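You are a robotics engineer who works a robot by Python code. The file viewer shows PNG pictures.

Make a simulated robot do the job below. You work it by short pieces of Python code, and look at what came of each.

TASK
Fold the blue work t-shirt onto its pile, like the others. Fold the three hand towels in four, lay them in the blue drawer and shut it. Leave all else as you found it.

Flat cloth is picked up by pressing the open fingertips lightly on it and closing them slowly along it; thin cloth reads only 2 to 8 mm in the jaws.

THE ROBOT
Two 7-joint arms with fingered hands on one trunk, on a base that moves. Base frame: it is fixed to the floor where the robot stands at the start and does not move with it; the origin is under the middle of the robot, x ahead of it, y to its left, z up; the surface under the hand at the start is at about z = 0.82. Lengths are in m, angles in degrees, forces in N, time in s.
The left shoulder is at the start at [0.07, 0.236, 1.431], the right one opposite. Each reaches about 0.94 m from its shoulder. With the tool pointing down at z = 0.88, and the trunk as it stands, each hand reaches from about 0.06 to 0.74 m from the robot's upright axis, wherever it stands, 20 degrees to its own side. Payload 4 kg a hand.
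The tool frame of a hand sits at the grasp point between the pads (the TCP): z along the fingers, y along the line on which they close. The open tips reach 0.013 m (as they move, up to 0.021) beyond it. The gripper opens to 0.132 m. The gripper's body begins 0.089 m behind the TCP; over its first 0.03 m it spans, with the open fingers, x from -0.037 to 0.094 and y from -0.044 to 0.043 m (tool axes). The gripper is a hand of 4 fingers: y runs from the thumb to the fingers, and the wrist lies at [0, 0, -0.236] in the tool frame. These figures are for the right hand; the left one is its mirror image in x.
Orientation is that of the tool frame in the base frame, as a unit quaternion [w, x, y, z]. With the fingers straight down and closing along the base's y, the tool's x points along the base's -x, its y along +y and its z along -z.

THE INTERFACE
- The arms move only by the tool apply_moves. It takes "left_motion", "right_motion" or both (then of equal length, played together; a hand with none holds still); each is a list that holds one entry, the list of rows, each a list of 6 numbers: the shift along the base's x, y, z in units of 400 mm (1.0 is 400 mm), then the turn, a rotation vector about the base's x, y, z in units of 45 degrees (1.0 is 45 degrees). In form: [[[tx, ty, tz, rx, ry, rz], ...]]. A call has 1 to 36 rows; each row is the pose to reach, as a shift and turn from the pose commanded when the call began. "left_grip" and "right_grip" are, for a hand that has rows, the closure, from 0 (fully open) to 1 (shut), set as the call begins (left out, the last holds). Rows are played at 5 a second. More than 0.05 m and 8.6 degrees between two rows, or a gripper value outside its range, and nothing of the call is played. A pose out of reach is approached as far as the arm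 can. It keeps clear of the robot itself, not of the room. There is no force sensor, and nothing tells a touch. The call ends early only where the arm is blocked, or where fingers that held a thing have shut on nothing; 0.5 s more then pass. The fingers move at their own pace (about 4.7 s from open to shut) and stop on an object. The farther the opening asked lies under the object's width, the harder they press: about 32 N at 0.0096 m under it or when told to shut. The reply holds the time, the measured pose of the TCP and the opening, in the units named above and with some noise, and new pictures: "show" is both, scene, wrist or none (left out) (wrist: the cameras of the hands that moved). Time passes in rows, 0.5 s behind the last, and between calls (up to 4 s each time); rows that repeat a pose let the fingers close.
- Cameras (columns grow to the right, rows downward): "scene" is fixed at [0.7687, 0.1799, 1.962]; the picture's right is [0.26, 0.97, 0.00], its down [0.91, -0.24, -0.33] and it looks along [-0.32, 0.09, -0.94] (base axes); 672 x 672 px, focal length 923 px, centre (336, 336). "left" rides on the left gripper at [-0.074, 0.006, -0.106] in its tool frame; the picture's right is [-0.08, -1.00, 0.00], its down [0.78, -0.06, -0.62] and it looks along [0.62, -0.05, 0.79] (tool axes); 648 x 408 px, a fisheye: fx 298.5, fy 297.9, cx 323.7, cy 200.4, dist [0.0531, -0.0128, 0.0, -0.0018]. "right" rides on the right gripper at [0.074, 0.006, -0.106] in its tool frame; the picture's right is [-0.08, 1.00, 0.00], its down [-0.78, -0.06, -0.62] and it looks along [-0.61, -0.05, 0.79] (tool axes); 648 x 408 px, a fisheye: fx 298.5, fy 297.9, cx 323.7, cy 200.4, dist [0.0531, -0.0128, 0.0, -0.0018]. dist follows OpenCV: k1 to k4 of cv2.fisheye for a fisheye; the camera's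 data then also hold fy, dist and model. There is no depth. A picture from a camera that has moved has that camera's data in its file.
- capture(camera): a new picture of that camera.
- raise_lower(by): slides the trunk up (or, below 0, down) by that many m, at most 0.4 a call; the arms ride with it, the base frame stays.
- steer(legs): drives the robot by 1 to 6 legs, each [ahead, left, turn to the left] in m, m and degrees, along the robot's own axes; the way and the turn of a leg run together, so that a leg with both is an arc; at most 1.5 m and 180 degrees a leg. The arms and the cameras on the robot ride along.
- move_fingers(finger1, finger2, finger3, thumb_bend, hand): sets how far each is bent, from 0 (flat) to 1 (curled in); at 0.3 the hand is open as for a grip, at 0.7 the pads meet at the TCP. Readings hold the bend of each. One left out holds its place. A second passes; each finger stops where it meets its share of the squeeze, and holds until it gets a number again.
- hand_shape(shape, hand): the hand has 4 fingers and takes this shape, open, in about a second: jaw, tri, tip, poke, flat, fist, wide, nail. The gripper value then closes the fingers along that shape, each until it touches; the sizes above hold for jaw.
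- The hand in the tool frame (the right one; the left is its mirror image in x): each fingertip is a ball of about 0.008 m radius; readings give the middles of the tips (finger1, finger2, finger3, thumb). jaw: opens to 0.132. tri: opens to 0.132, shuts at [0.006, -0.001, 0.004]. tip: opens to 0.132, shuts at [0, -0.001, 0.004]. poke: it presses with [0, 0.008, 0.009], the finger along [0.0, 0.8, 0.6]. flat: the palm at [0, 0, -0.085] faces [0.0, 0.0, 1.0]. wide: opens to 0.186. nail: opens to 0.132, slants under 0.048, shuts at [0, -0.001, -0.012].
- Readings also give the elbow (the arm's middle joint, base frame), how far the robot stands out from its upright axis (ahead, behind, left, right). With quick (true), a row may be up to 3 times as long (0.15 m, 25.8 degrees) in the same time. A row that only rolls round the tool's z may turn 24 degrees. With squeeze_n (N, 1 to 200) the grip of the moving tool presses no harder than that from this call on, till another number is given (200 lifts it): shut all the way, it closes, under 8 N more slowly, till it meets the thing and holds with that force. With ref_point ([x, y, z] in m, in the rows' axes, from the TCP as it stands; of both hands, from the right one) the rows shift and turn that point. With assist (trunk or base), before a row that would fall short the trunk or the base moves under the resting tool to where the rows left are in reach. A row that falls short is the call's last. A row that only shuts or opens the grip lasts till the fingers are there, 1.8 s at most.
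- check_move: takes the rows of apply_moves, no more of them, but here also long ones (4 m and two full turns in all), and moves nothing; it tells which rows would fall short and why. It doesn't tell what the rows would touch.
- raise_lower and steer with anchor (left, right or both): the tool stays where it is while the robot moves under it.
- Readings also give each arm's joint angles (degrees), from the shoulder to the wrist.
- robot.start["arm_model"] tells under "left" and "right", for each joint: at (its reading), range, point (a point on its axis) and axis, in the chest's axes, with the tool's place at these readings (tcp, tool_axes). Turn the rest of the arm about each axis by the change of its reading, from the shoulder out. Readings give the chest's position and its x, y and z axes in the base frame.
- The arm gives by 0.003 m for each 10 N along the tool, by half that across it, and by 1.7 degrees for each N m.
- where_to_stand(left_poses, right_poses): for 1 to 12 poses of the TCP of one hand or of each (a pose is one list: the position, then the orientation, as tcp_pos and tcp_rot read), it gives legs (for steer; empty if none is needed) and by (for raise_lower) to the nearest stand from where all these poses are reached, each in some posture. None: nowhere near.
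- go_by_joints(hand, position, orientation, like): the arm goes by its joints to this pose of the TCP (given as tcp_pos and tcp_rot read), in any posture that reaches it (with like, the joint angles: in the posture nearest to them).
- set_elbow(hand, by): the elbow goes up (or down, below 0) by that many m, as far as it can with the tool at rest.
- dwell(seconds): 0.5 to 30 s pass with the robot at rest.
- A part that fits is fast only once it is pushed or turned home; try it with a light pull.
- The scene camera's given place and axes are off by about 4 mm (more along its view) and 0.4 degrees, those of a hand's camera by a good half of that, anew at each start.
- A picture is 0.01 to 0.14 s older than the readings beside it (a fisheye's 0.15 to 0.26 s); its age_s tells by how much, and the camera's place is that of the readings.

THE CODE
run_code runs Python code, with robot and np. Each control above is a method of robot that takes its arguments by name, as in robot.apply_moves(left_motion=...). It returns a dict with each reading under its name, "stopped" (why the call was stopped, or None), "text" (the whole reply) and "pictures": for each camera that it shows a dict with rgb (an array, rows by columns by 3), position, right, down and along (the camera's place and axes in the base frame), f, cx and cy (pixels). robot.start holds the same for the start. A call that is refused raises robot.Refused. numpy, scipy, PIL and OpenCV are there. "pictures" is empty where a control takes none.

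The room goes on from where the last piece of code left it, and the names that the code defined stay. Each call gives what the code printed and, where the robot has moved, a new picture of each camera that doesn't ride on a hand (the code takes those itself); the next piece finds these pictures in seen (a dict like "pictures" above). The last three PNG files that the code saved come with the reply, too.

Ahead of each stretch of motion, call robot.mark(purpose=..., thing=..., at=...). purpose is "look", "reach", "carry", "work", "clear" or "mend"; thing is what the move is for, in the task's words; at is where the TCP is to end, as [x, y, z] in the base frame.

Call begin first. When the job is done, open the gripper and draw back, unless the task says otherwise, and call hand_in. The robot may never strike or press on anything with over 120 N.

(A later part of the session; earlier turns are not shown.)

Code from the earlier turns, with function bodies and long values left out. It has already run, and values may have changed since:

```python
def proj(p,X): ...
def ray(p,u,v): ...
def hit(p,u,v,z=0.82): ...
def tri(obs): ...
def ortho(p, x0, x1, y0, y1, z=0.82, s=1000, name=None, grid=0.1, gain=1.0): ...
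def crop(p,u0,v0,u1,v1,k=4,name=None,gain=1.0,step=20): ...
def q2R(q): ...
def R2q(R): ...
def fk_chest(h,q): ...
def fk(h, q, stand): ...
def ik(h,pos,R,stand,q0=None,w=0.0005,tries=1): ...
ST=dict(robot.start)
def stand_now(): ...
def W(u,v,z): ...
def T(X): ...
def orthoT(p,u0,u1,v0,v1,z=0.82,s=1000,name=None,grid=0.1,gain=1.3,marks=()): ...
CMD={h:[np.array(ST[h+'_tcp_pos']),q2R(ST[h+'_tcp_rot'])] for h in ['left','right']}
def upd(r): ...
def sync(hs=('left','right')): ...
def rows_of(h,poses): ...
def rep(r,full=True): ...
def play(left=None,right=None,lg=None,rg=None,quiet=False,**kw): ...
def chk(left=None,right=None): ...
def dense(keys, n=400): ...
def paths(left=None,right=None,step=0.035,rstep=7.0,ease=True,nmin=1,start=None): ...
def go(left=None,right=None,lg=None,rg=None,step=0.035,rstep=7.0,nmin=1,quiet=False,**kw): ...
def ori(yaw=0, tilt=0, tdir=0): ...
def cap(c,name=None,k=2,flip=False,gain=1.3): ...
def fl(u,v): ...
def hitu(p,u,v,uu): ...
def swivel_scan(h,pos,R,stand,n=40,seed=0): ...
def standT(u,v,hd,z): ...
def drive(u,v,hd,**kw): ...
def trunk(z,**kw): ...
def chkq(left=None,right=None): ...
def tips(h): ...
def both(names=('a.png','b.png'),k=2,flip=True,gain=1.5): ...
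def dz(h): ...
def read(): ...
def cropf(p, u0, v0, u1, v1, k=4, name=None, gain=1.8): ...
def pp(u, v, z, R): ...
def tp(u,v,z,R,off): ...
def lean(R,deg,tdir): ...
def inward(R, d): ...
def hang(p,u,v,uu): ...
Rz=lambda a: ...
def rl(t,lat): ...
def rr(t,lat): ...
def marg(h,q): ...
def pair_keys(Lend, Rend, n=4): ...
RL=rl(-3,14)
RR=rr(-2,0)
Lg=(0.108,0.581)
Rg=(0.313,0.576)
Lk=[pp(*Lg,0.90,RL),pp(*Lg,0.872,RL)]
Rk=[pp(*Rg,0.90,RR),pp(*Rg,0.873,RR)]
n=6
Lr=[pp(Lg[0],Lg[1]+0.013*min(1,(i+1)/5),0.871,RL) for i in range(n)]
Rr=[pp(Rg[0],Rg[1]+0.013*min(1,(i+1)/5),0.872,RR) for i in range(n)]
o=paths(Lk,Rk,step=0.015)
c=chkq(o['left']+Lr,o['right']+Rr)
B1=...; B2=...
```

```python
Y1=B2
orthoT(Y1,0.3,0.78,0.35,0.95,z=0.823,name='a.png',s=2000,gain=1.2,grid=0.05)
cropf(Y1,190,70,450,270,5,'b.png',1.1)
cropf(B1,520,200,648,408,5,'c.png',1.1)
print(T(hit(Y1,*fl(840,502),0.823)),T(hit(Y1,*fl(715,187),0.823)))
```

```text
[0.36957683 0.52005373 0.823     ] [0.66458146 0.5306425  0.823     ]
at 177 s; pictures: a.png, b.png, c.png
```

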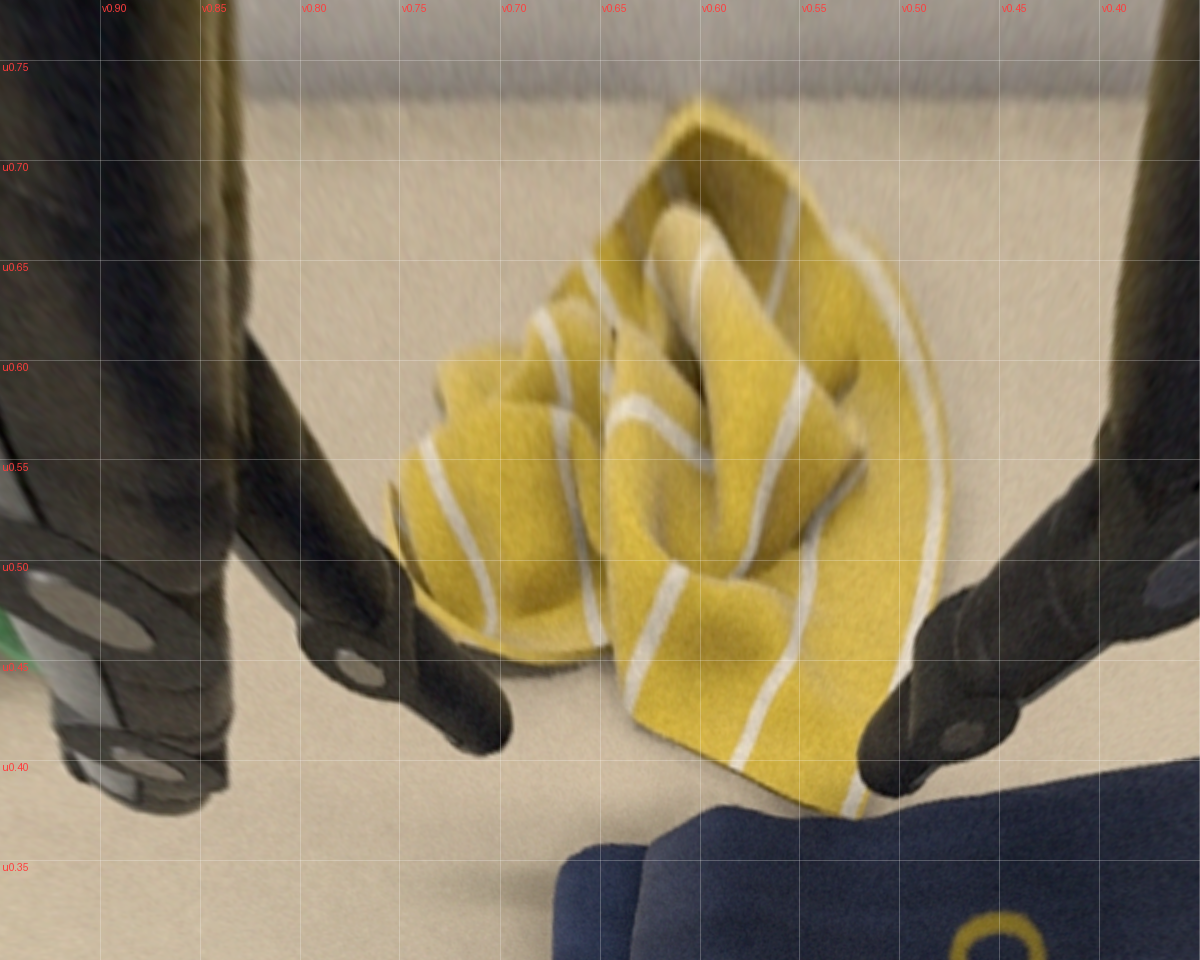

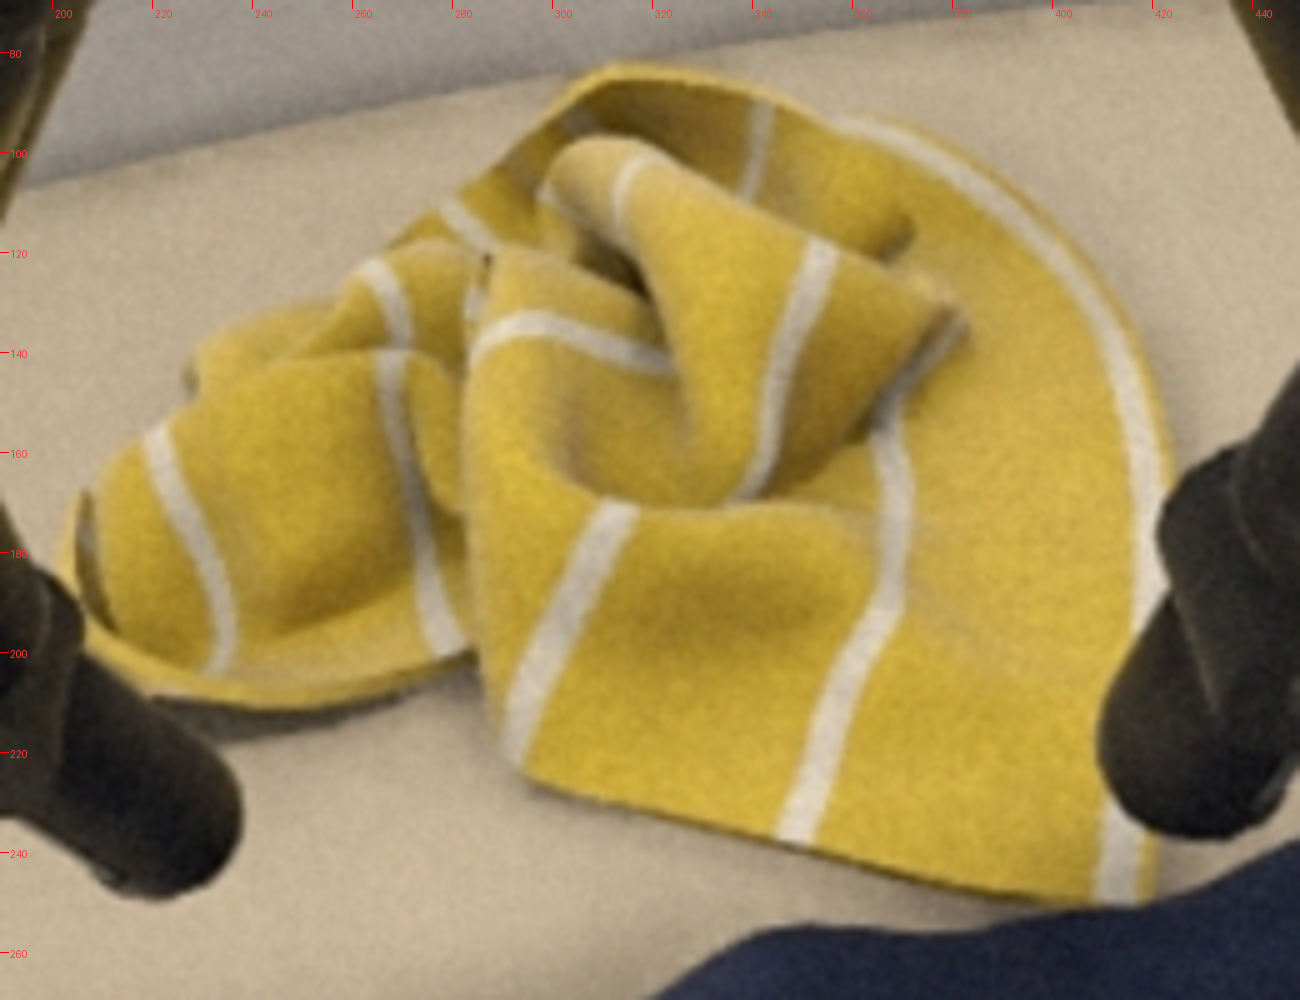

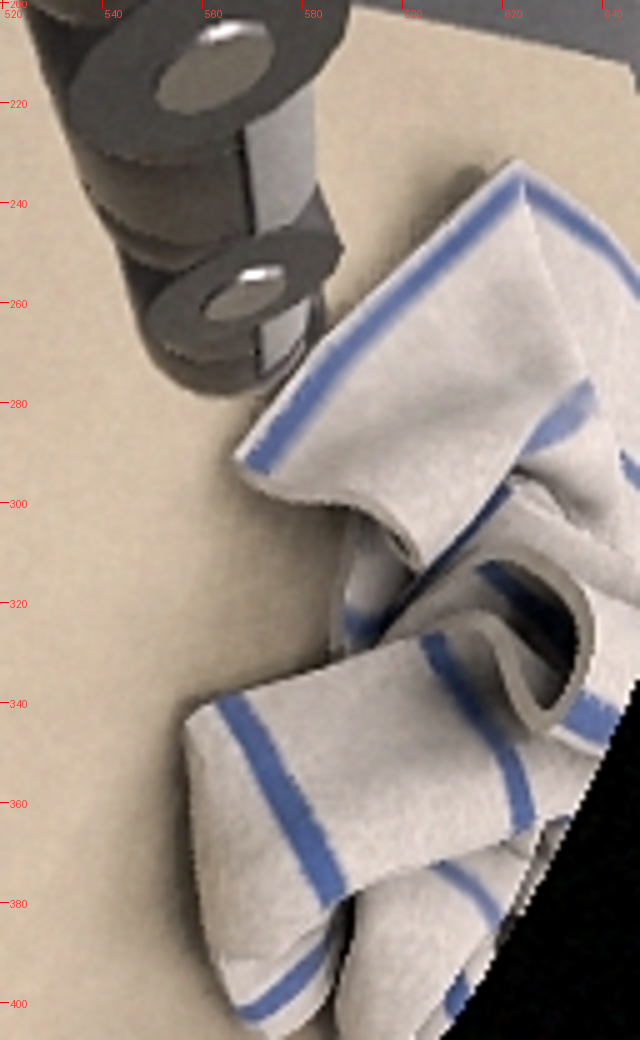

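```python
robot.mark(purpose='reach',thing='yellow hand towel, two corners',at=[float(x) for x in W(0.40,0.54,0.84)])
drive(-0.13,0.30,44)
trunk(1.28,anchor='both')
RL=ori(-23,4,-23); RR=ori(25,6,25)
Lk=[(W(0.29,0.60,0.96),ori(-12,10,-10)),(W(0.39,0.545,0.93),RL),(W(0.398,0.54,0.89),RL)]
Rk=[(W(0.52,0.53,0.965),ori(12,10,30)),(W(0.61,0.51,0.93),RR),(W(0.625,0.525,0.89),RR)]
o=paths(Lk+[pp(0.398,0.54,0.83,RL)],Rk+[pp(0.625,0.525,0.83,RR)],step=0.03); print(len(o['left']),chkq(o['left'],o['right']))
B1,B2=both(gain=1.1)
```

```text
t=178.5 stopped=None
 L uvz=[0.1937 0.6298 0.9552] err_mm=[0. 0. 0.] 0.0deg w=0.0775 q=[0.0, -3.1, -23.4, 107.2, -21.2, -93.8, 85.0] elb=[-0.2   0.51  1.1 ]
 R uvz=[0.4048 0.6107 0.9542] err_mm=[0. 0. 0.] 0.0deg w=0.0775 q=[64.2, 27.0, -79.6, 73.9, -72.7, -24.5, 88.5] elb=[0.39 0.29 1.31]
 base=[0.0083, 0.4631, 50.6] chest z=1.4484 out=[0.7, 0.29, 0.3, 0.44]
 leg [ 0.085 -0.005 -4.6  ] stand uv [-0.13  0.3   0.  ] 43.8
t=180.0 stopped=None
 L uvz=[0.1934 0.6293 0.9556] err_mm=[0. 0. 0.] 0.0deg w=0.0775 q=[1.1, -8.0, -21.2, 113.7, -21.3, -103.6, 81.7] elb=[-0.18  0.5   1.05]
 R uvz=[0.404  0.6102 0.9552] err_mm=[0. 0. 0.] 0.0deg w=0.0775 q=[68.6, 28.5, -76.8, 79.6, -80.8, -22.7, 94.5] elb=[0.4  0.29 1.28]
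 base=[0.0082, 0.4629, 50.6] chest z=1.3887 out=[0.7, 0.29, 0.3, 0.45]
14 left hand would fall short: row 7, 8, 9, 10, 11, 12, 13, 14 (row 7: the arm would meet the robot's body; short by 0.019 m and 2.0 degrees; no clear posture reaches the last pose from here; it does with the base 0.0 m ahead and -0.2 to the left; it does with the tool turned by [14.0, -26.0, 1.0] degrees about the base axes; with assist the robot looks for a place from which the rows are in reach)
at 180 s; pictures: scene, a.png, b.png
```

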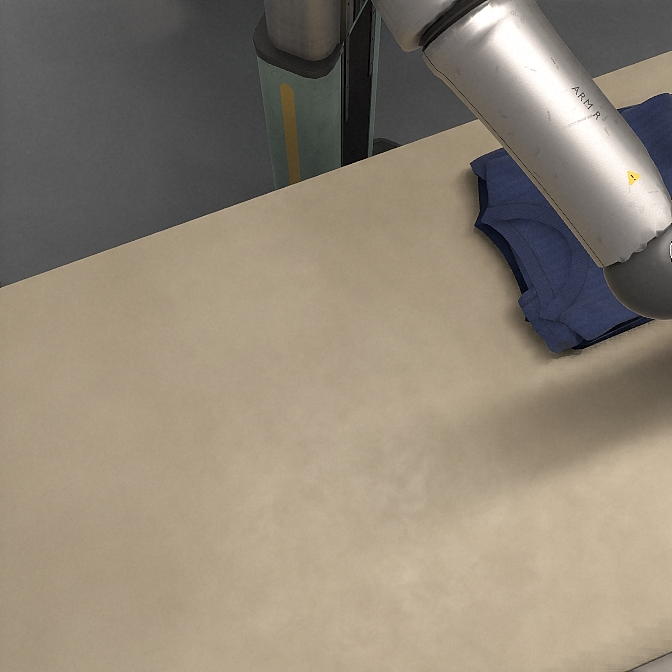

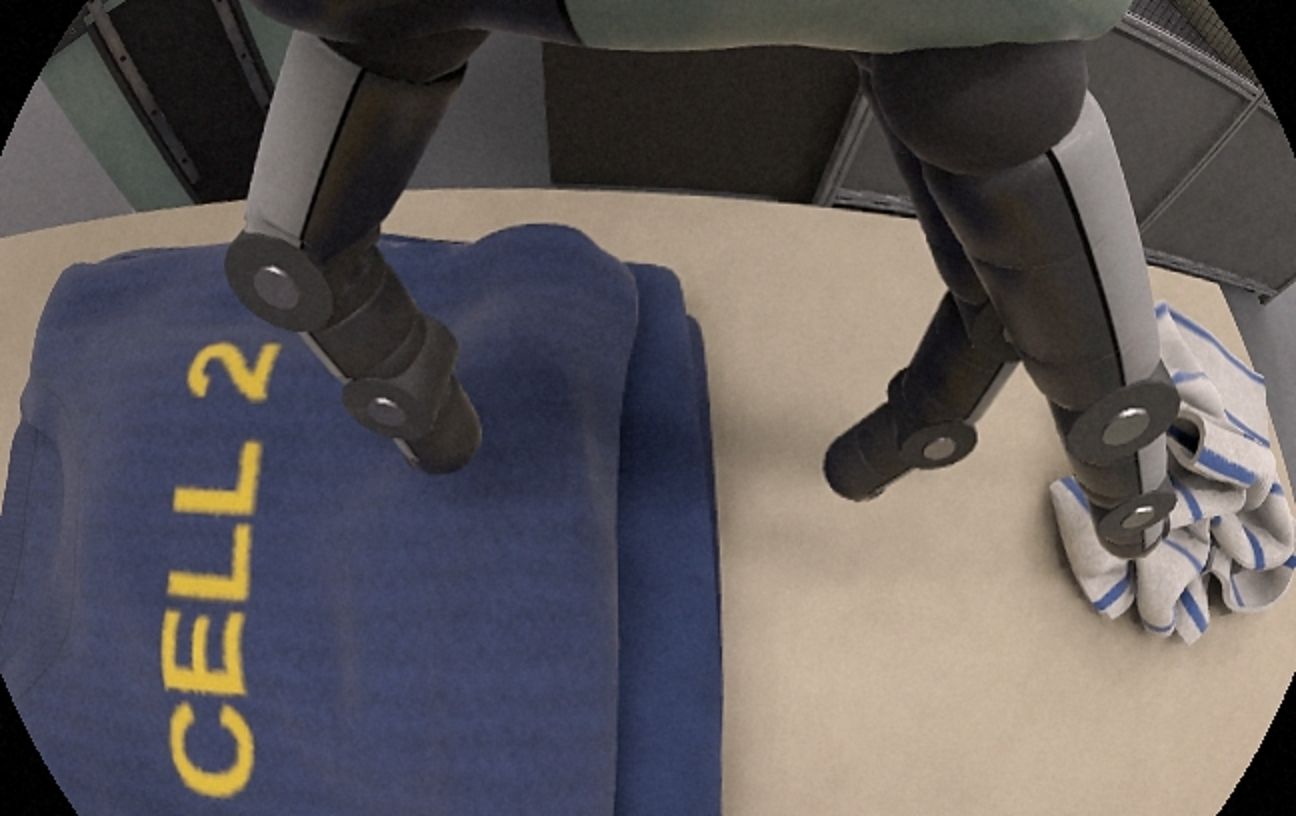

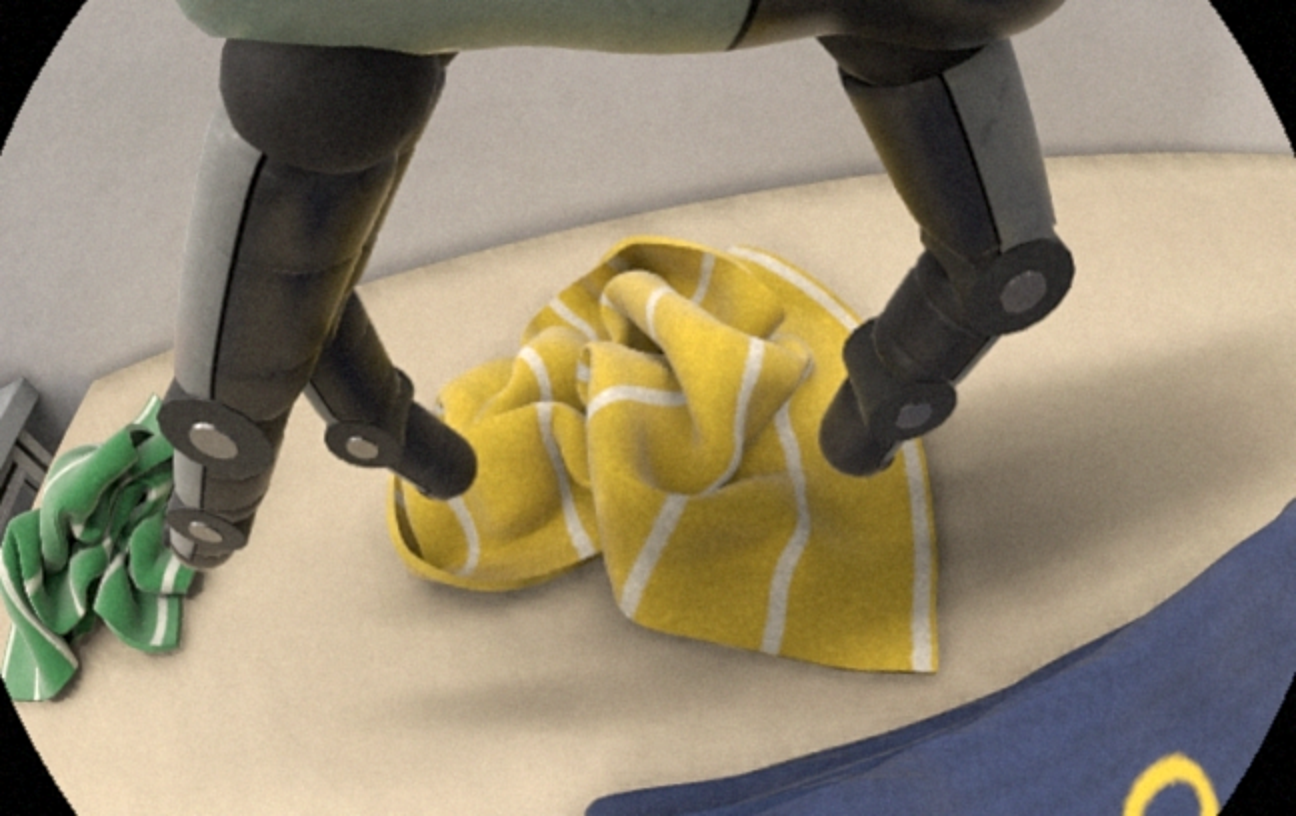

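```python
Y2=B2
for nm,a,b in [('C1',(840,502),(937,672)),('C2',(715,187),(730,248)),('apex',(628,167),(637,238)),('st2top',(686,180),(709,255)),('st2 near',(700,477),(770,653)),('st3 near',(590,447),(628,615)),('peak',(636,200),(660,287)),('bump',(760,265),(808,360))]:
    X,e=tri([(Y1,*fl(*a)),(Y2,*fl(*b))]); print(nm,T(X).round(3),e)
orthoT(Y2,0.3,0.78,0.35,0.95,z=0.824,name='a.png',s=2000,gain=1.2,grid=0.05)
cropf(Y2,290,105,450,215,8,'b.png',1.1)
```

```text
C1 [0.366 0.522 0.83 ] [array([ 0.1, -0. ]), array([-0.1,  0.1])]
C2 [0.644 0.533 0.834] [array([ 0.1, -0.1]), array([-0.1,  0.2])]
apex [0.602 0.594 0.882] [array([-0.1,  0.1]), array([ 0.1, -0.1])]
st2top [0.581 0.56  0.876] [array([ 0.2, -0.1]), array([-0.2,  0.2])]
st2 near [0.392 0.581 0.827] [array([ 0.4, -0.2]), array([-0.4,  0.3])]
st3 near [0.423 0.634 0.823] [array([ 0.5, -0.2]), array([-0.5,  0.3])]
peak [0.549 0.591 0.885] [array([-0.7,  0.5]), array([ 0.8, -0.7])]
bump [0.521 0.526 0.846] [array([-0.1,  0.1]), array([ 0.1, -0.1])]
at 180 s; pictures: a.png, b.png
```

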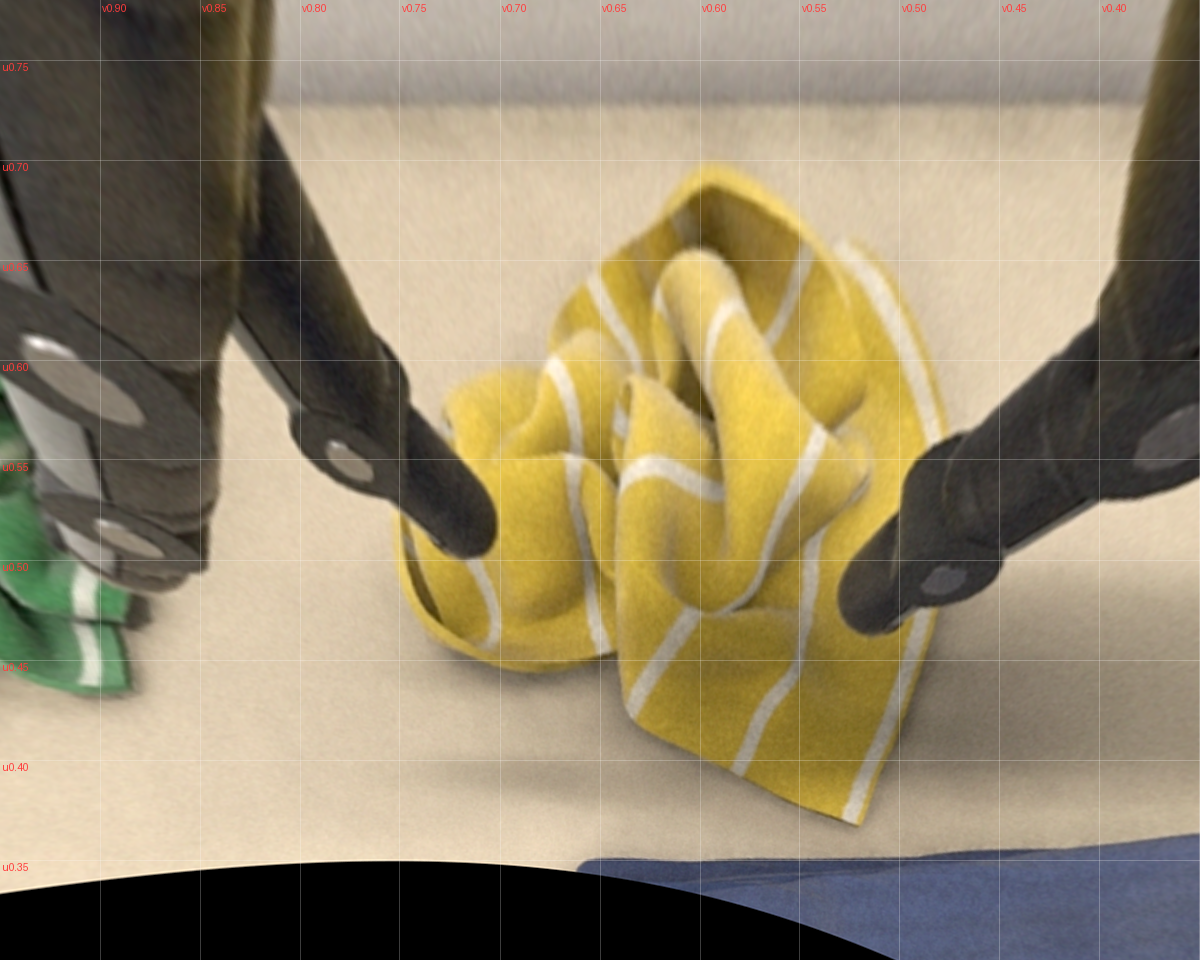

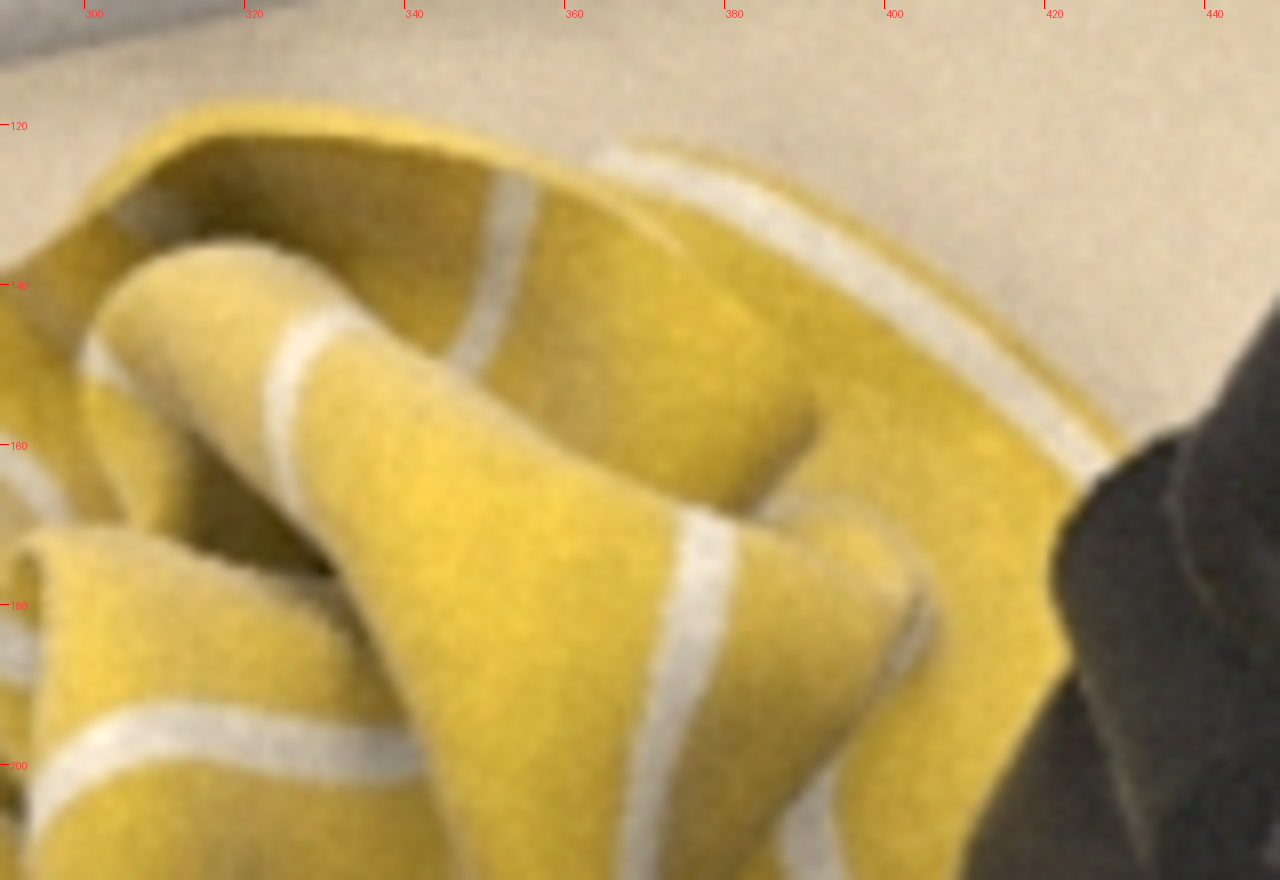

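```python
RL=ori(-21,24,-21); RR=ori(-57,8,123)
Lg=(0.413,0.536); Rg=(0.603,0.508)
Lk=[(W(0.31,0.59,0.965),ori(-12,18,-10)),(W(Lg[0],Lg[1],0.96),RL)]
Rk=[(W(0.52,0.53,0.975),ori(-25,8,80)),(W(Rg[0],Rg[1],0.96),RR)]
o=paths(Lk,Rk,step=0.03); c=chkq(o['left'],o['right']); print(len(o['left']),c)
if 'every' in c:
    go(Lk,Rk,lg=0.69,rg=0.71,step=0.03)
    trunk(1.32)
    B1=cap('left');B2=cap('right')
    orthoT(B1,0.33,0.55,0.42,0.68,z=0.824,name='a.png',s=3000,gain=1.2,grid=0.05,marks=tips('left')[[1,3]])
    orthoT(B2,0.50,0.73,0.40,0.66,z=0.824,name='b.png',s=3000,gain=1.2,grid=0.05,marks=tips('right')[[1,3]])
    cap('right','c.png',flip=True,gain=1.1)
    o=paths([pp(*Lg,0.828,RL)],[pp(*Rg,0.828,RR)],step=0.01); print(chkq(o['left'],o['right']))
```

```text
11 left hand would fall short: row 6, 7, 8, 9, 10, 11 (row 6: the arm would meet the robot's body; short by 0.027 m and 2.0 degrees; the last pose is in reach with the trunk moved by -0.4 m; with assist the robot looks for a place from which the rows are in reach)
at 180 s; pictures: scene
```

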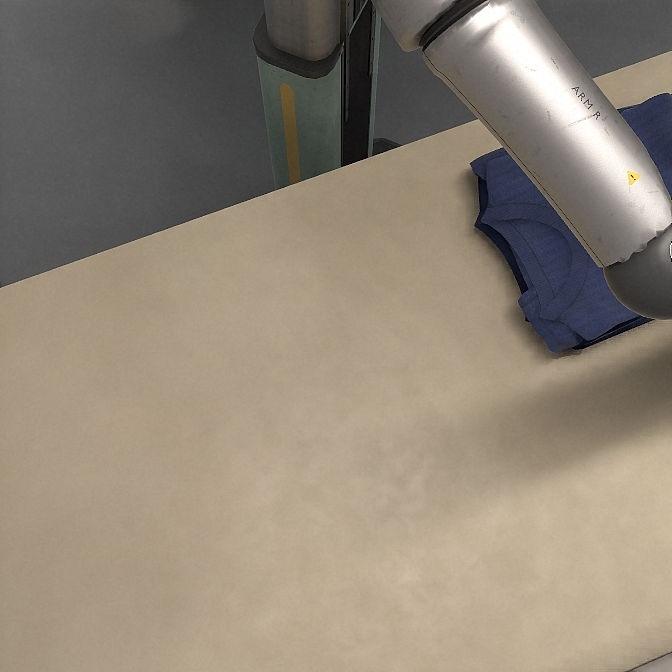

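```python
L0=tuple(CMD['left'])
for tl,tr,yr in [(24,8,-57),(32,8,-57),(24,18,-57),(32,18,-57)]:
    RL=ori(-21,tl,-21); RR=ori(yr,tr,yr+180)
    Lk=[L0,(W(0.28,0.60,0.965),ori(-12,22,-10)),(W(Lg[0],Lg[1],0.96),RL)]
    Rk=[(W(0.52,0.52,0.975),ori(-25,8,80)),(W(Rg[0],Rg[1],0.96),RR),(W(Rg[0],Rg[1],0.96),RR)]
    o=paths(Lk,Rk,step=0.03); print(tl,tr,len(o['left']),chkq(o['left'],o['right']))
o=paths(right=Rk,step=0.03); print('right only',chkq(right=o['right']))
```

```text
24 8 16 left hand would fall short: row 11, 12, 13, 14, 15, 16 (row 11: the arm would meet the robot's body; short by 0.018 m and 2.0 degrees; the last pose is in reach with the trunk moved by -0.4 m; with assist the robot looks for a place from which the rows are in reach)
32 8 16 left hand would fall short: row 11, 12, 13, 14, 15, 16 (row 11: the arm would meet the robot's body; short by 0.018 m and 2.0 degrees; another posture of the arm reaches the last pose; with assist the robot looks for a place from which the rows are in reach)
24 18 16 left hand would fall short: row 11, 12, 13, 14, 15, 16 (row 11: the arm would meet the robot's body; short by 0.017 m and 2.0 degrees; the last pose is in reach with the trunk moved by -0.4 m; with assist the robot looks for a place from which the rows are in reach)
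32 18 16 left hand would fall short: row 11, 12, 13, 14, 15, 16 (row 11: the arm would meet the robot's body; short by 0.018 m and 2.0 degrees; another posture of the arm reaches the last pose; with assist the robot looks for a place from which the rows are in reach)
right only every row is in reach
at 180 s; pictures: scene
```

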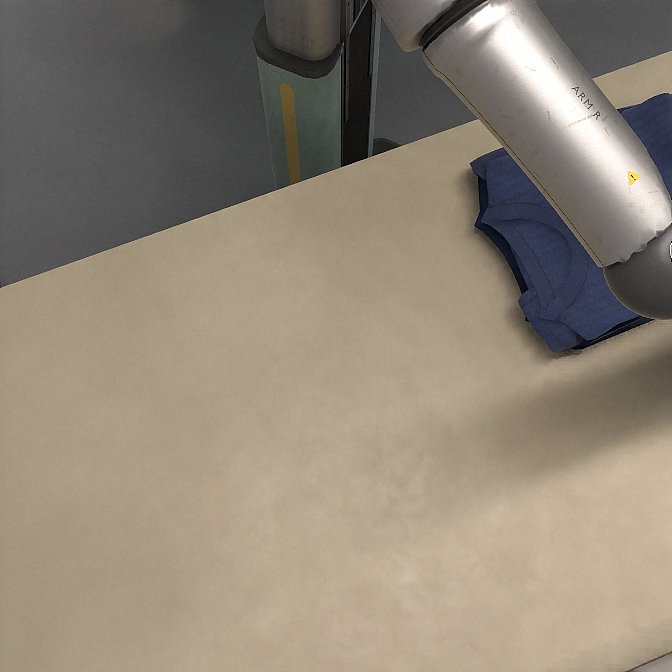

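```python
r=robot.set_elbow(hand='left',by=0.13); upd(r); sync(); rep(r)
RL=ori(-21,24,-21); RR=ori(-57,8,123)
Lk=[(W(0.30,0.595,0.965),ori(-12,18,-10)),(W(Lg[0],Lg[1],0.96),RL)]
Rk=[(W(0.53,0.53,0.975),ori(-28,8,80)),(W(Rg[0],Rg[1],0.96),RR)]
o=paths(Lk,Rk,step=0.03); c=chkq(o['left'],o['right']); print(len(o['left']),c)
if 'every' in c:
    go(Lk,Rk,lg=0.69,rg=0.71,step=0.03)
    trunk(1.32)
    B1=cap('left');B2=cap('right')
    orthoT(B1,0.33,0.55,0.42,0.68,z=0.824,name='a.png',s=3000,gain=1.2,grid=0.05,marks=tips('left')[[1,3]])
    orthoT(B2,0.50,0.73,0.40,0.66,z=0.824,name='b.png',s=3000,gain=1.2,grid=0.05,marks=tips('right')[[1,3]])
    cap('right','c.png',flip=True,gain=1.1)
    o=paths([pp(*Lg,0.828,RL)],[pp(*Rg,0.828,RR)],step=0.01); print(chkq(o['left'],o['right']))
```

```text
t=182.3 stopped=None
 L uvz=[0.1936 0.6305 0.9552] err_mm=[0. 0. 0.] 0.0deg w=0.0775 q=[29.3, 14.1, -67.7, 108.4, 79.0, -113.0, 33.1] elb=[-0.15  0.68  1.09]
 R uvz=[0.4039 0.6105 0.954 ] err_mm=[0. 0. 0.] 0.0deg w=0.0775 q=[68.6, 28.5, -76.8, 79.8, -80.8, -22.8, 94.6] elb=[0.4  0.28 1.28]
 base=[0.0082, 0.4629, 50.6] chest z=1.3876 out=[0.7, 0.29, 0.36, 0.45]
11 left hand would fall short: row 6, 7, 8, 9, 10, 11 (row 6: the arm would meet the robot's body; short by 0.009 m and 1.0 degrees; the last pose is in reach with the trunk moved by -0.4 m; with assist the robot looks for a place from which the rows are in reach)
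at 182 s; pictures: scene
```

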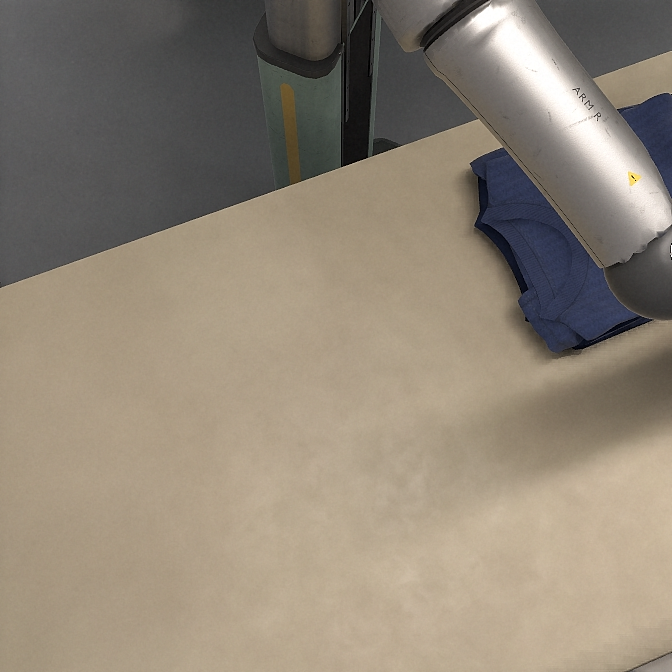

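```python
go(right=Rk,rg=0.71,step=0.03)
o=paths(Lk,step=0.03); c=chkq(o['left']); print(len(o['left']),c)
if 'every' in c:
    go(Lk,lg=0.69,step=0.03)
    trunk(1.32)
    B1=cap('left');B2=cap('right')
    orthoT(B1,0.33,0.55,0.42,0.68,z=0.824,name='a.png',s=3000,gain=1.2,grid=0.05,marks=tips('left')[[1,3]])
    orthoT(B2,0.50,0.73,0.40,0.66,z=0.824,name='b.png',s=3000,gain=1.2,grid=0.05,marks=tips('right')[[1,3]])
    cap('right','c.png',flip=True,gain=1.1)
    o=paths([pp(*Lg,0.828,RL)],[pp(*Rg,0.828,RR)],step=0.01); print(chkq(o['left'],o['right']))
```

```text
t=185.6 stopped=None
 L uvz=[0.1937 0.629  0.9548] err_mm=[ 0.1 -1.5 -0.4] 0.2deg w=0.0775 q=[29.2, 13.9, -67.8, 108.1, 79.4, -112.9, 32.7] elb=[-0.15  0.68  1.1 ]
 R uvz=[0.6035 0.5082 0.96  ] err_mm=[0.5 0.2 0. ] 0.1deg w=0.0386 q=[81.3, 29.1, -98.0, 35.2, -74.0, 12.8, 108.5] elb=[0.41 0.29 1.34]
 base=[0.0082, 0.4629, 50.6] chest z=1.3887 out=[0.78, 0.29, 0.36, 0.44]
10 left hand would fall short: row 5, 6, 7, 8, 9, 10 (row 5: the arm would meet the robot's body; short by 0.008 m and 1.0 degrees; another posture of the arm reaches the last pose; with assist the robot looks for a place from which the rows are in reach)
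at 186 s; pictures: scene
```

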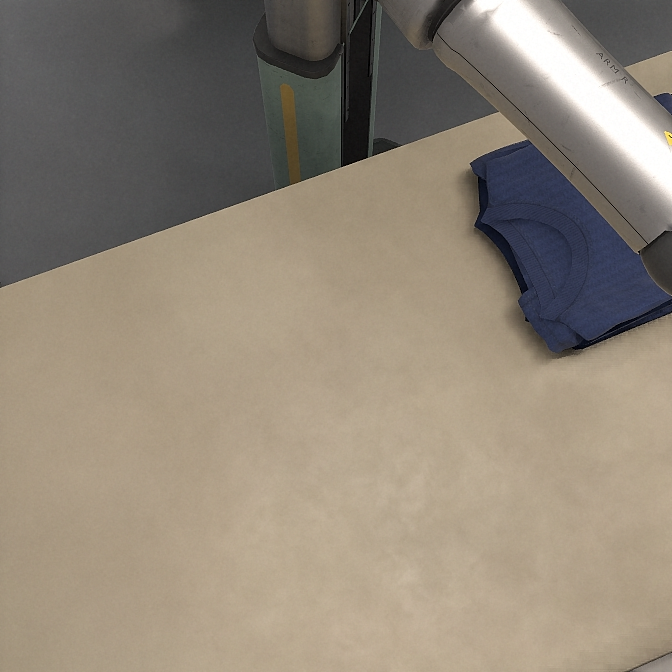

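```python
for mid,tl,z in [((0.36,0.68,0.96),24,0.96),((0.36,0.66,0.94),24,0.90),((0.38,0.70,0.95),15,0.92),((0.33,0.64,0.93),30,0.90),((0.40,0.68,0.95),8,0.93)]:
    RLt=ori(-21,tl,-21)
    Lk=[(W(*mid),ori(-12,14,0)),(W(Lg[0],Lg[1],z),RLt)]
    o=paths(Lk,step=0.03); print(mid,tl,z,len(o['left']),chkq(o['left'])[:230])
for x in swivel_scan('left',W(*Lg,0.90),RL,stand_now(),12): print(round(x[0]),x[1].round(0),x[2].round(2))
```

```text
(0.36, 0.68, 0.96) 24 0.96 13 left hand would fall short: row 6, 7, 8, 9, 10, 11, 12, 13 (row 6: the arm would meet the robot's body; short by 0.027 m and 1.0 degrees; another posture of the arm reaches the last pose; with assist the robot looks for a place fr
(0.36, 0.66, 0.94) 24 0.9 12 left hand would fall short: row 5, 6, 7, 8, 9, 10, 11, 12 (row 5: the arm would meet the robot's body; short by 0.017 m and 1.0 degrees; another posture of the arm reaches the last pose; with assist the robot looks for a place fro
(0.38, 0.7, 0.95) 15 0.92 14 left hand would fall short: row 6, 7, 8, 9, 10, 11, 12, 13, 14 (row 6: the arm would meet the robot's body; short by 0.032 m and 1.0 degrees; another posture of the arm reaches the last pose; with assist the robot looks for a plac
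(0.33, 0.64, 0.93) 30 0.9 11 left hand would fall short: row 5, 6, 7, 8, 9, 10, 11 (row 5: the arm would meet the robot's body; short by 0.027 m and 2.0 degrees; another posture of the arm reaches the last pose; with assist the robot looks for a place from wh
(0.4, 0.68, 0.95) 8 0.93 14 left hand would fall short: row 5, 6, 7, 8, 9, 10, 11, 12, 13, 14 (row 5: the arm would meet the robot's body; short by 0.004 m and 0.0 degrees; the last pose is in reach with the trunk moved by -0.1 m; with assist the robot looks
3 [ 27. -20. -26.  63. -31. -72.  88.] [-0.03  0.54  1.11]
3 [ 26. -20. -26.  63. -28. -73.  84.] [-0.03  0.53  1.11]
3 [ 26. -20. -25.  63. -27. -73.  84.] [-0.03  0.53  1.11]
2 [ 25. -21. -25.  64. -25. -74.  81.] [-0.03  0.53  1.11]
2 [ 25. -21. -25.  64. -25. -74.  81.] [-0.03  0.53  1.11]
2 [ 25. -21. -25.  64. -25. -74.  81.] [-0.03  0.53  1.11]
2 [ 25. -21. -25.  64. -25. -74.  81.] [-0.03  0.53  1.11]
2 [ 25. -21. -25.  64. -25. -74.  81.] [-0.03  0.53  1.11]
2 [ 25. -21. -25.  64. -25. -74.  81.] [-0.03  0.53  1.11]
2 [ 25. -21. -25.  64. -25. -74.  81.] [-0.03  0.53  1.11]
2 [ 25. -21. -25.  64. -25. -74.  81.] [-0.03  0.53  1.11]
at 186 s; pictures: scene
```

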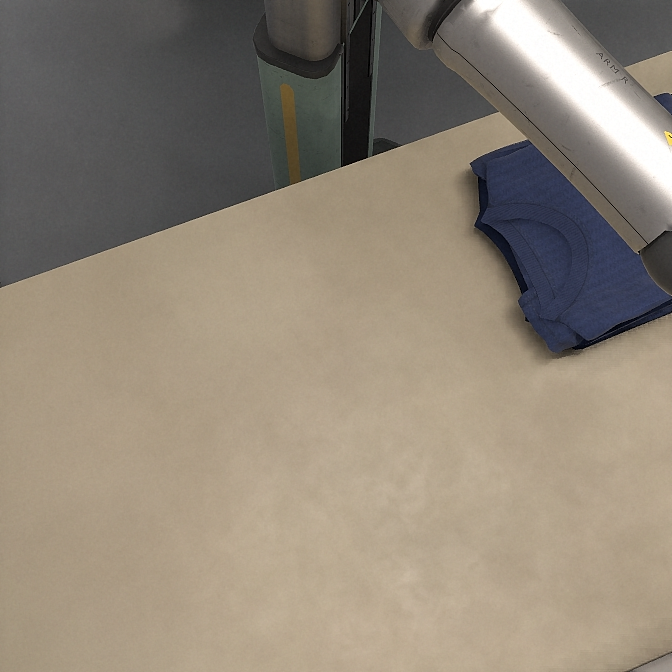

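```python
drive(-0.11,0.305,31,anchor='right')
RL=ori(-21,22,-21)
Lk=[(W(0.34,0.56,0.965),ori(-16,18,-14)),(W(Lg[0],Lg[1],0.97),RL)]
o=paths(Lk,step=0.03); c=chkq(o['left']); print(len(o['left']),c)
if 'every' in c:
    go(Lk,lg=0.69,step=0.03)
    trunk(1.31)
    B1=cap('left');B2=cap('right')
    orthoT(B1,0.33,0.55,0.42,0.68,z=0.824,name='a.png',s=3000,gain=1.2,grid=0.05,marks=tips('left')[[1,3]])
    orthoT(B2,0.50,0.73,0.40,0.66,z=0.824,name='b.png',s=3000,gain=1.2,grid=0.05,marks=tips('right')[[1,3]])
    cap('right','c.png',flip=True,gain=1.1)
    o=paths([pp(*Lg,0.828,RL)],[pp(*Rg,0.828,RR)],step=0.01); print(chkq(o['left'],o['right']))
```

```text
t=188.0 stopped=None
 L uvz=[0.2781 0.5582 0.9548] err_mm=[0. 0. 0.] 0.0deg w=0.0775 q=[29.3, 14.0, -67.8, 108.1, 79.4, -113.0, 32.8] elb=[-0.05  0.68  1.09]
 R uvz=[0.6023 0.5133 0.9601] err_mm=[0. 0. 0.] 0.0deg w=0.0386 q=[83.9, 1.1, -135.9, 18.7, -59.0, 47.1, 121.4] elb=[0.36 0.33 1.33]
 base=[0.0282, 0.4715, 38.3] chest z=1.3888 out=[0.83, 0.29, 0.36, 0.31]
 leg [ 2.00e-02 -8.00e-03 -1.28e+01] stand uv [-0.109  0.306  0.   ] 31.5
6 left hand would fall short: row 5, 6 (row 5: the arm would meet the robot's body; short by 0.019 m and 2.0 degrees; another posture of the arm reaches the last pose; with assist the robot looks for a place from which the rows are in reach)
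at 188 s; pictures: scene
```

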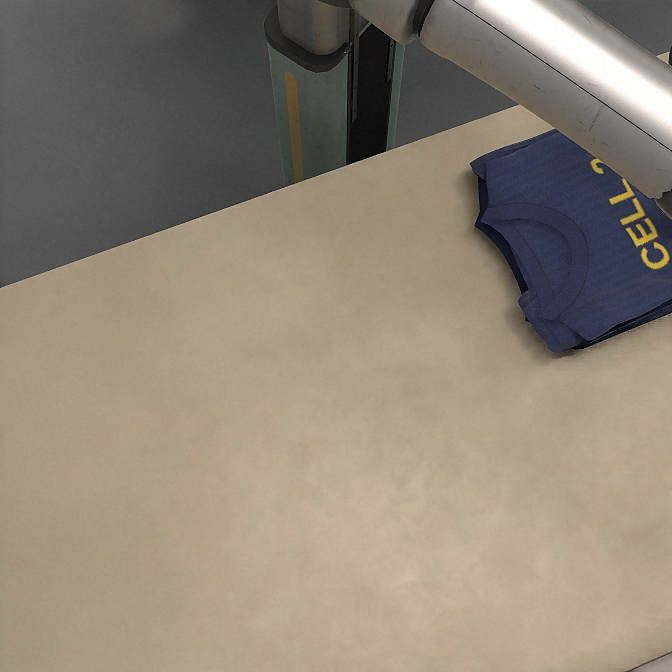

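```python
B1,B2=both(gain=1.1)
S=cap('scene','c.png',k=1,gain=1.1)
rep(ST)
```

```text
t=188.0 stopped=None
 L uvz=[0.2781 0.5582 0.9548] err_mm=[0. 0. 0.] 0.0deg w=0.0775 q=[29.3, 14.0, -67.8, 108.1, 79.4, -113.0, 32.8] elb=[-0.05  0.68  1.09]
 R uvz=[0.6023 0.5133 0.9601] err_mm=[0. 0. 0.] 0.0deg w=0.0386 q=[83.9, 1.1, -135.9, 18.7, -59.0, 47.1, 121.4] elb=[0.36 0.33 1.33]
 base=[0.0282, 0.4715, 38.3] chest z=1.3888 out=[0.83, 0.29, 0.36, 0.31]
at 188 s; pictures: a.png, b.png, c.png
```

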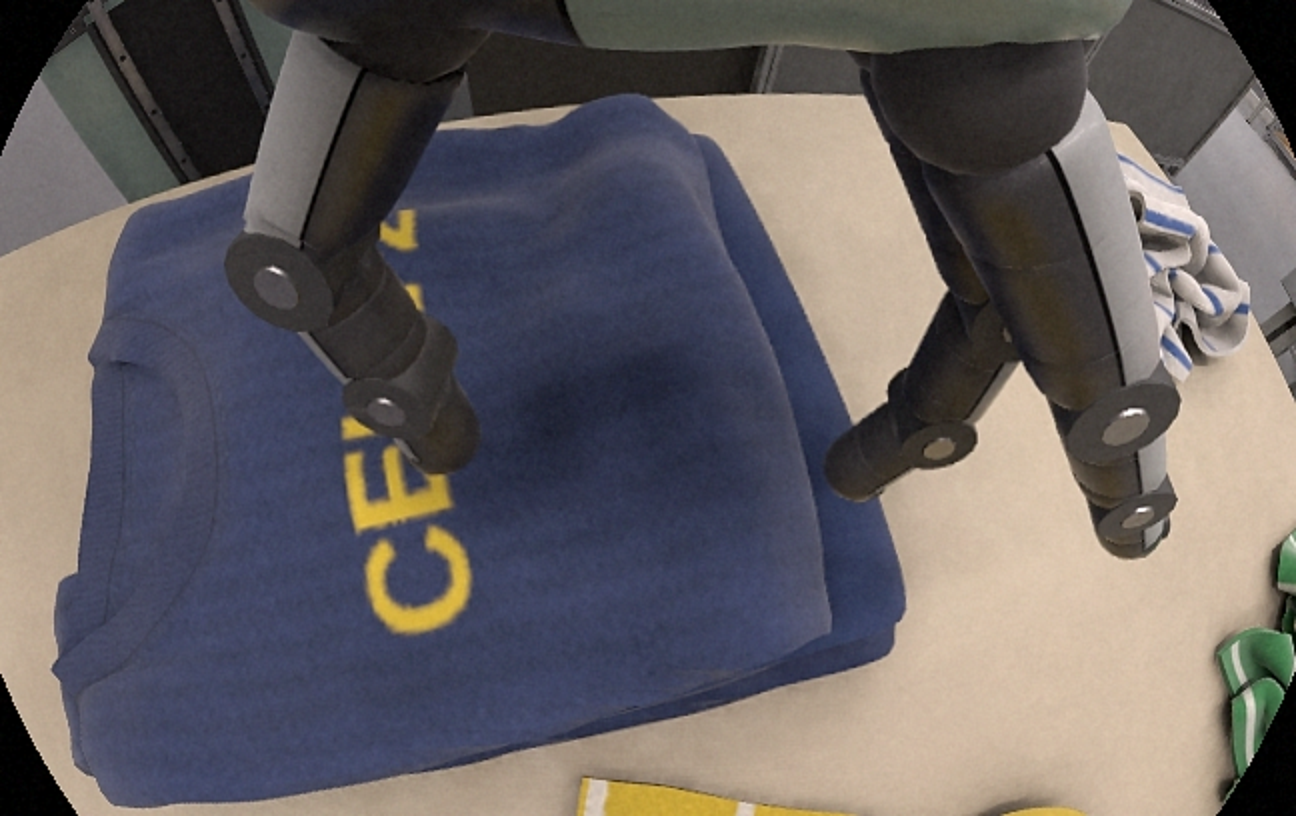

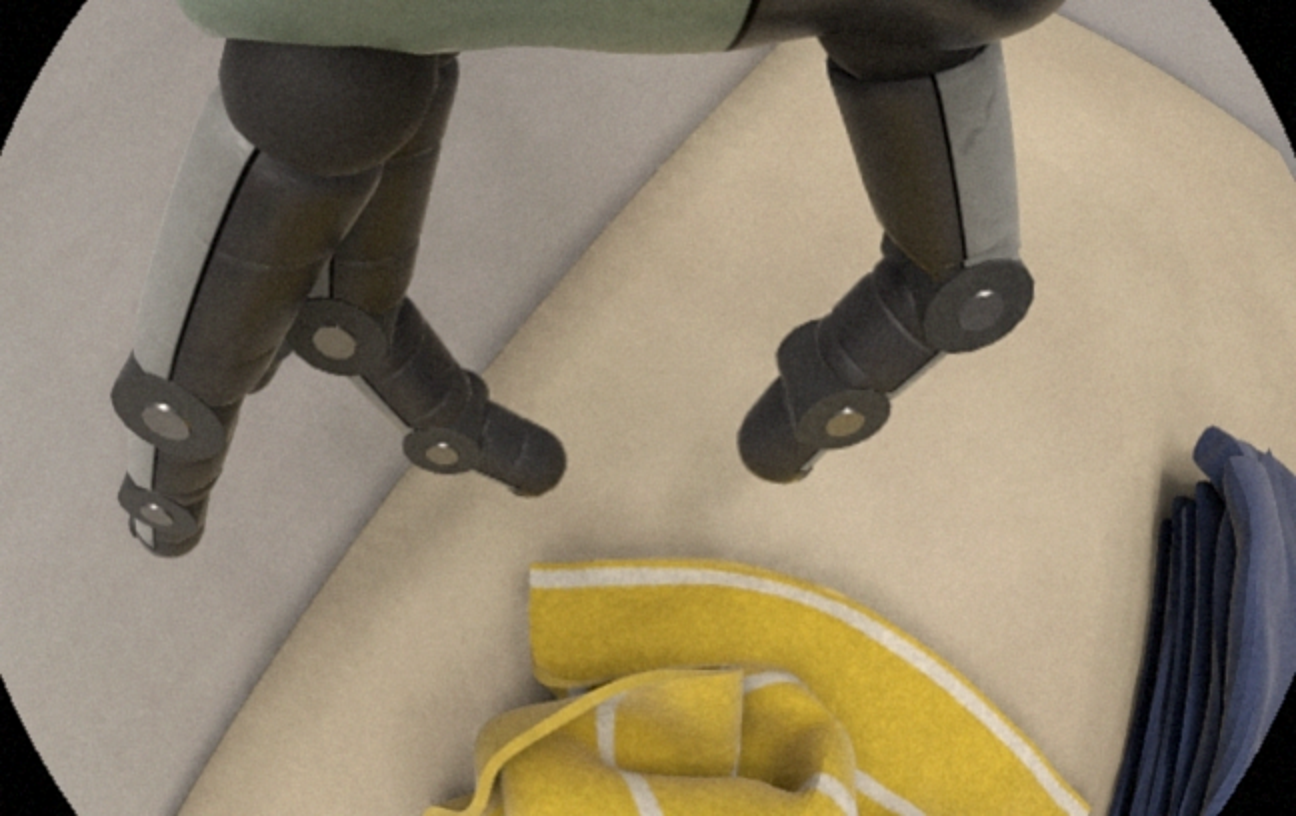

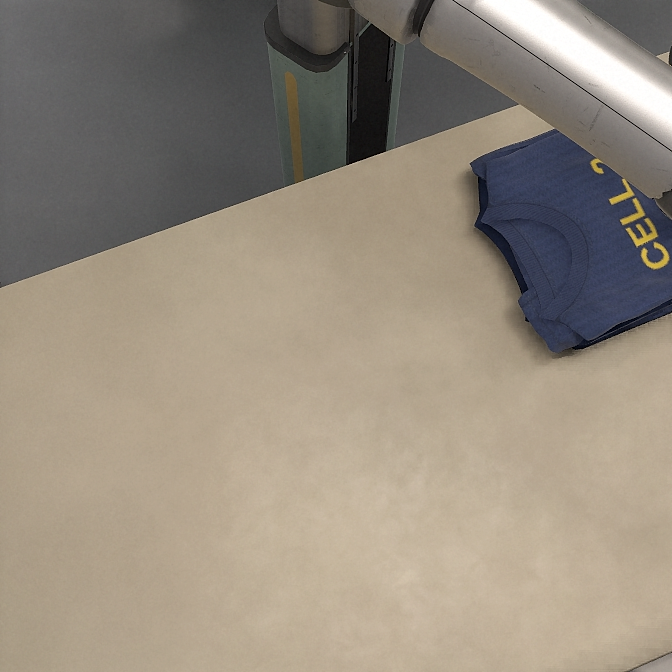

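```python
RL=ori(-21,22,-21); RR=ori(-57,8,123)
def tst(Lk,Rk=None):
    o=paths(Lk,Rk)
    return chkq(o.get('left'),o.get('right'))
print('A',tst([pp(0.413,0.536,0.97,RL)]))
print('B low',tst([pp(0.38,0.54,0.94,RL),pp(0.413,0.536,0.84,RL)]))
print('C right away',tst([pp(0.413,0.536,0.97,RL)],[pp(0.5,0.25,0.96,RR)]))
for yaw,t in [(0,22),(0,35),(-21,35),(-21,10),(10,10)]:
    R_=ori(yaw,t,yaw)
    print(yaw,t,tst([pp(0.38,0.54,0.94,R_),pp(0.413,0.536,0.84,R_)]))
```

```text
A left hand would fall short: row 4, 5 (row 4: the arm would meet the robot's body; short by 0.011 m and 1.0 degrees; another posture of the arm reaches the last pose; with assist the robot looks for a place from which the rows are in reach)
B low left hand would fall short: row 4, 5, 6, 7, 8 (row 4: the arm would meet the robot's body; short by 0.02 m and 3.0 degrees; another posture of the arm reaches the last pose; with assist the robot looks for a place from which the rows are in reach)
C right away left hand would fall short: row 8, 9, 10 (row 8: the arm would meet the robot's body; short by 0.007 m and 1.0 degrees; another posture of the arm reaches the last pose; with assist the robot looks for a place from which the rows are in reach)
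0 22 every row is in reach
0 35 every row is in reach
-21 35 left hand would fall short: row 3, 4, 5, 6, 7, 8 (row 3: the arm would meet the robot's body; short by 0.019 m and 4.0 degrees; another posture of the arm reaches the last pose; with assist the robot looks for a place from which the rows are in reach)
-21 10 left hand would fall short: row 5, 6, 7, 8 (row 5: the arm would meet the robot's body; short by 0.029 m and 0.0 degrees; another posture of the arm reaches the last pose; with assist the robot looks for a place from which the rows are in reach)
10 10 left hand would fall short: row 6, 7, 8, 9 (row 6: the arm would meet the robot's body; short by 0.015 m and 0.0 degrees; another posture of the arm reaches the last pose; with assist the robot looks for a place from which the rows are in reach)
at 188 s; pictures: scene
```

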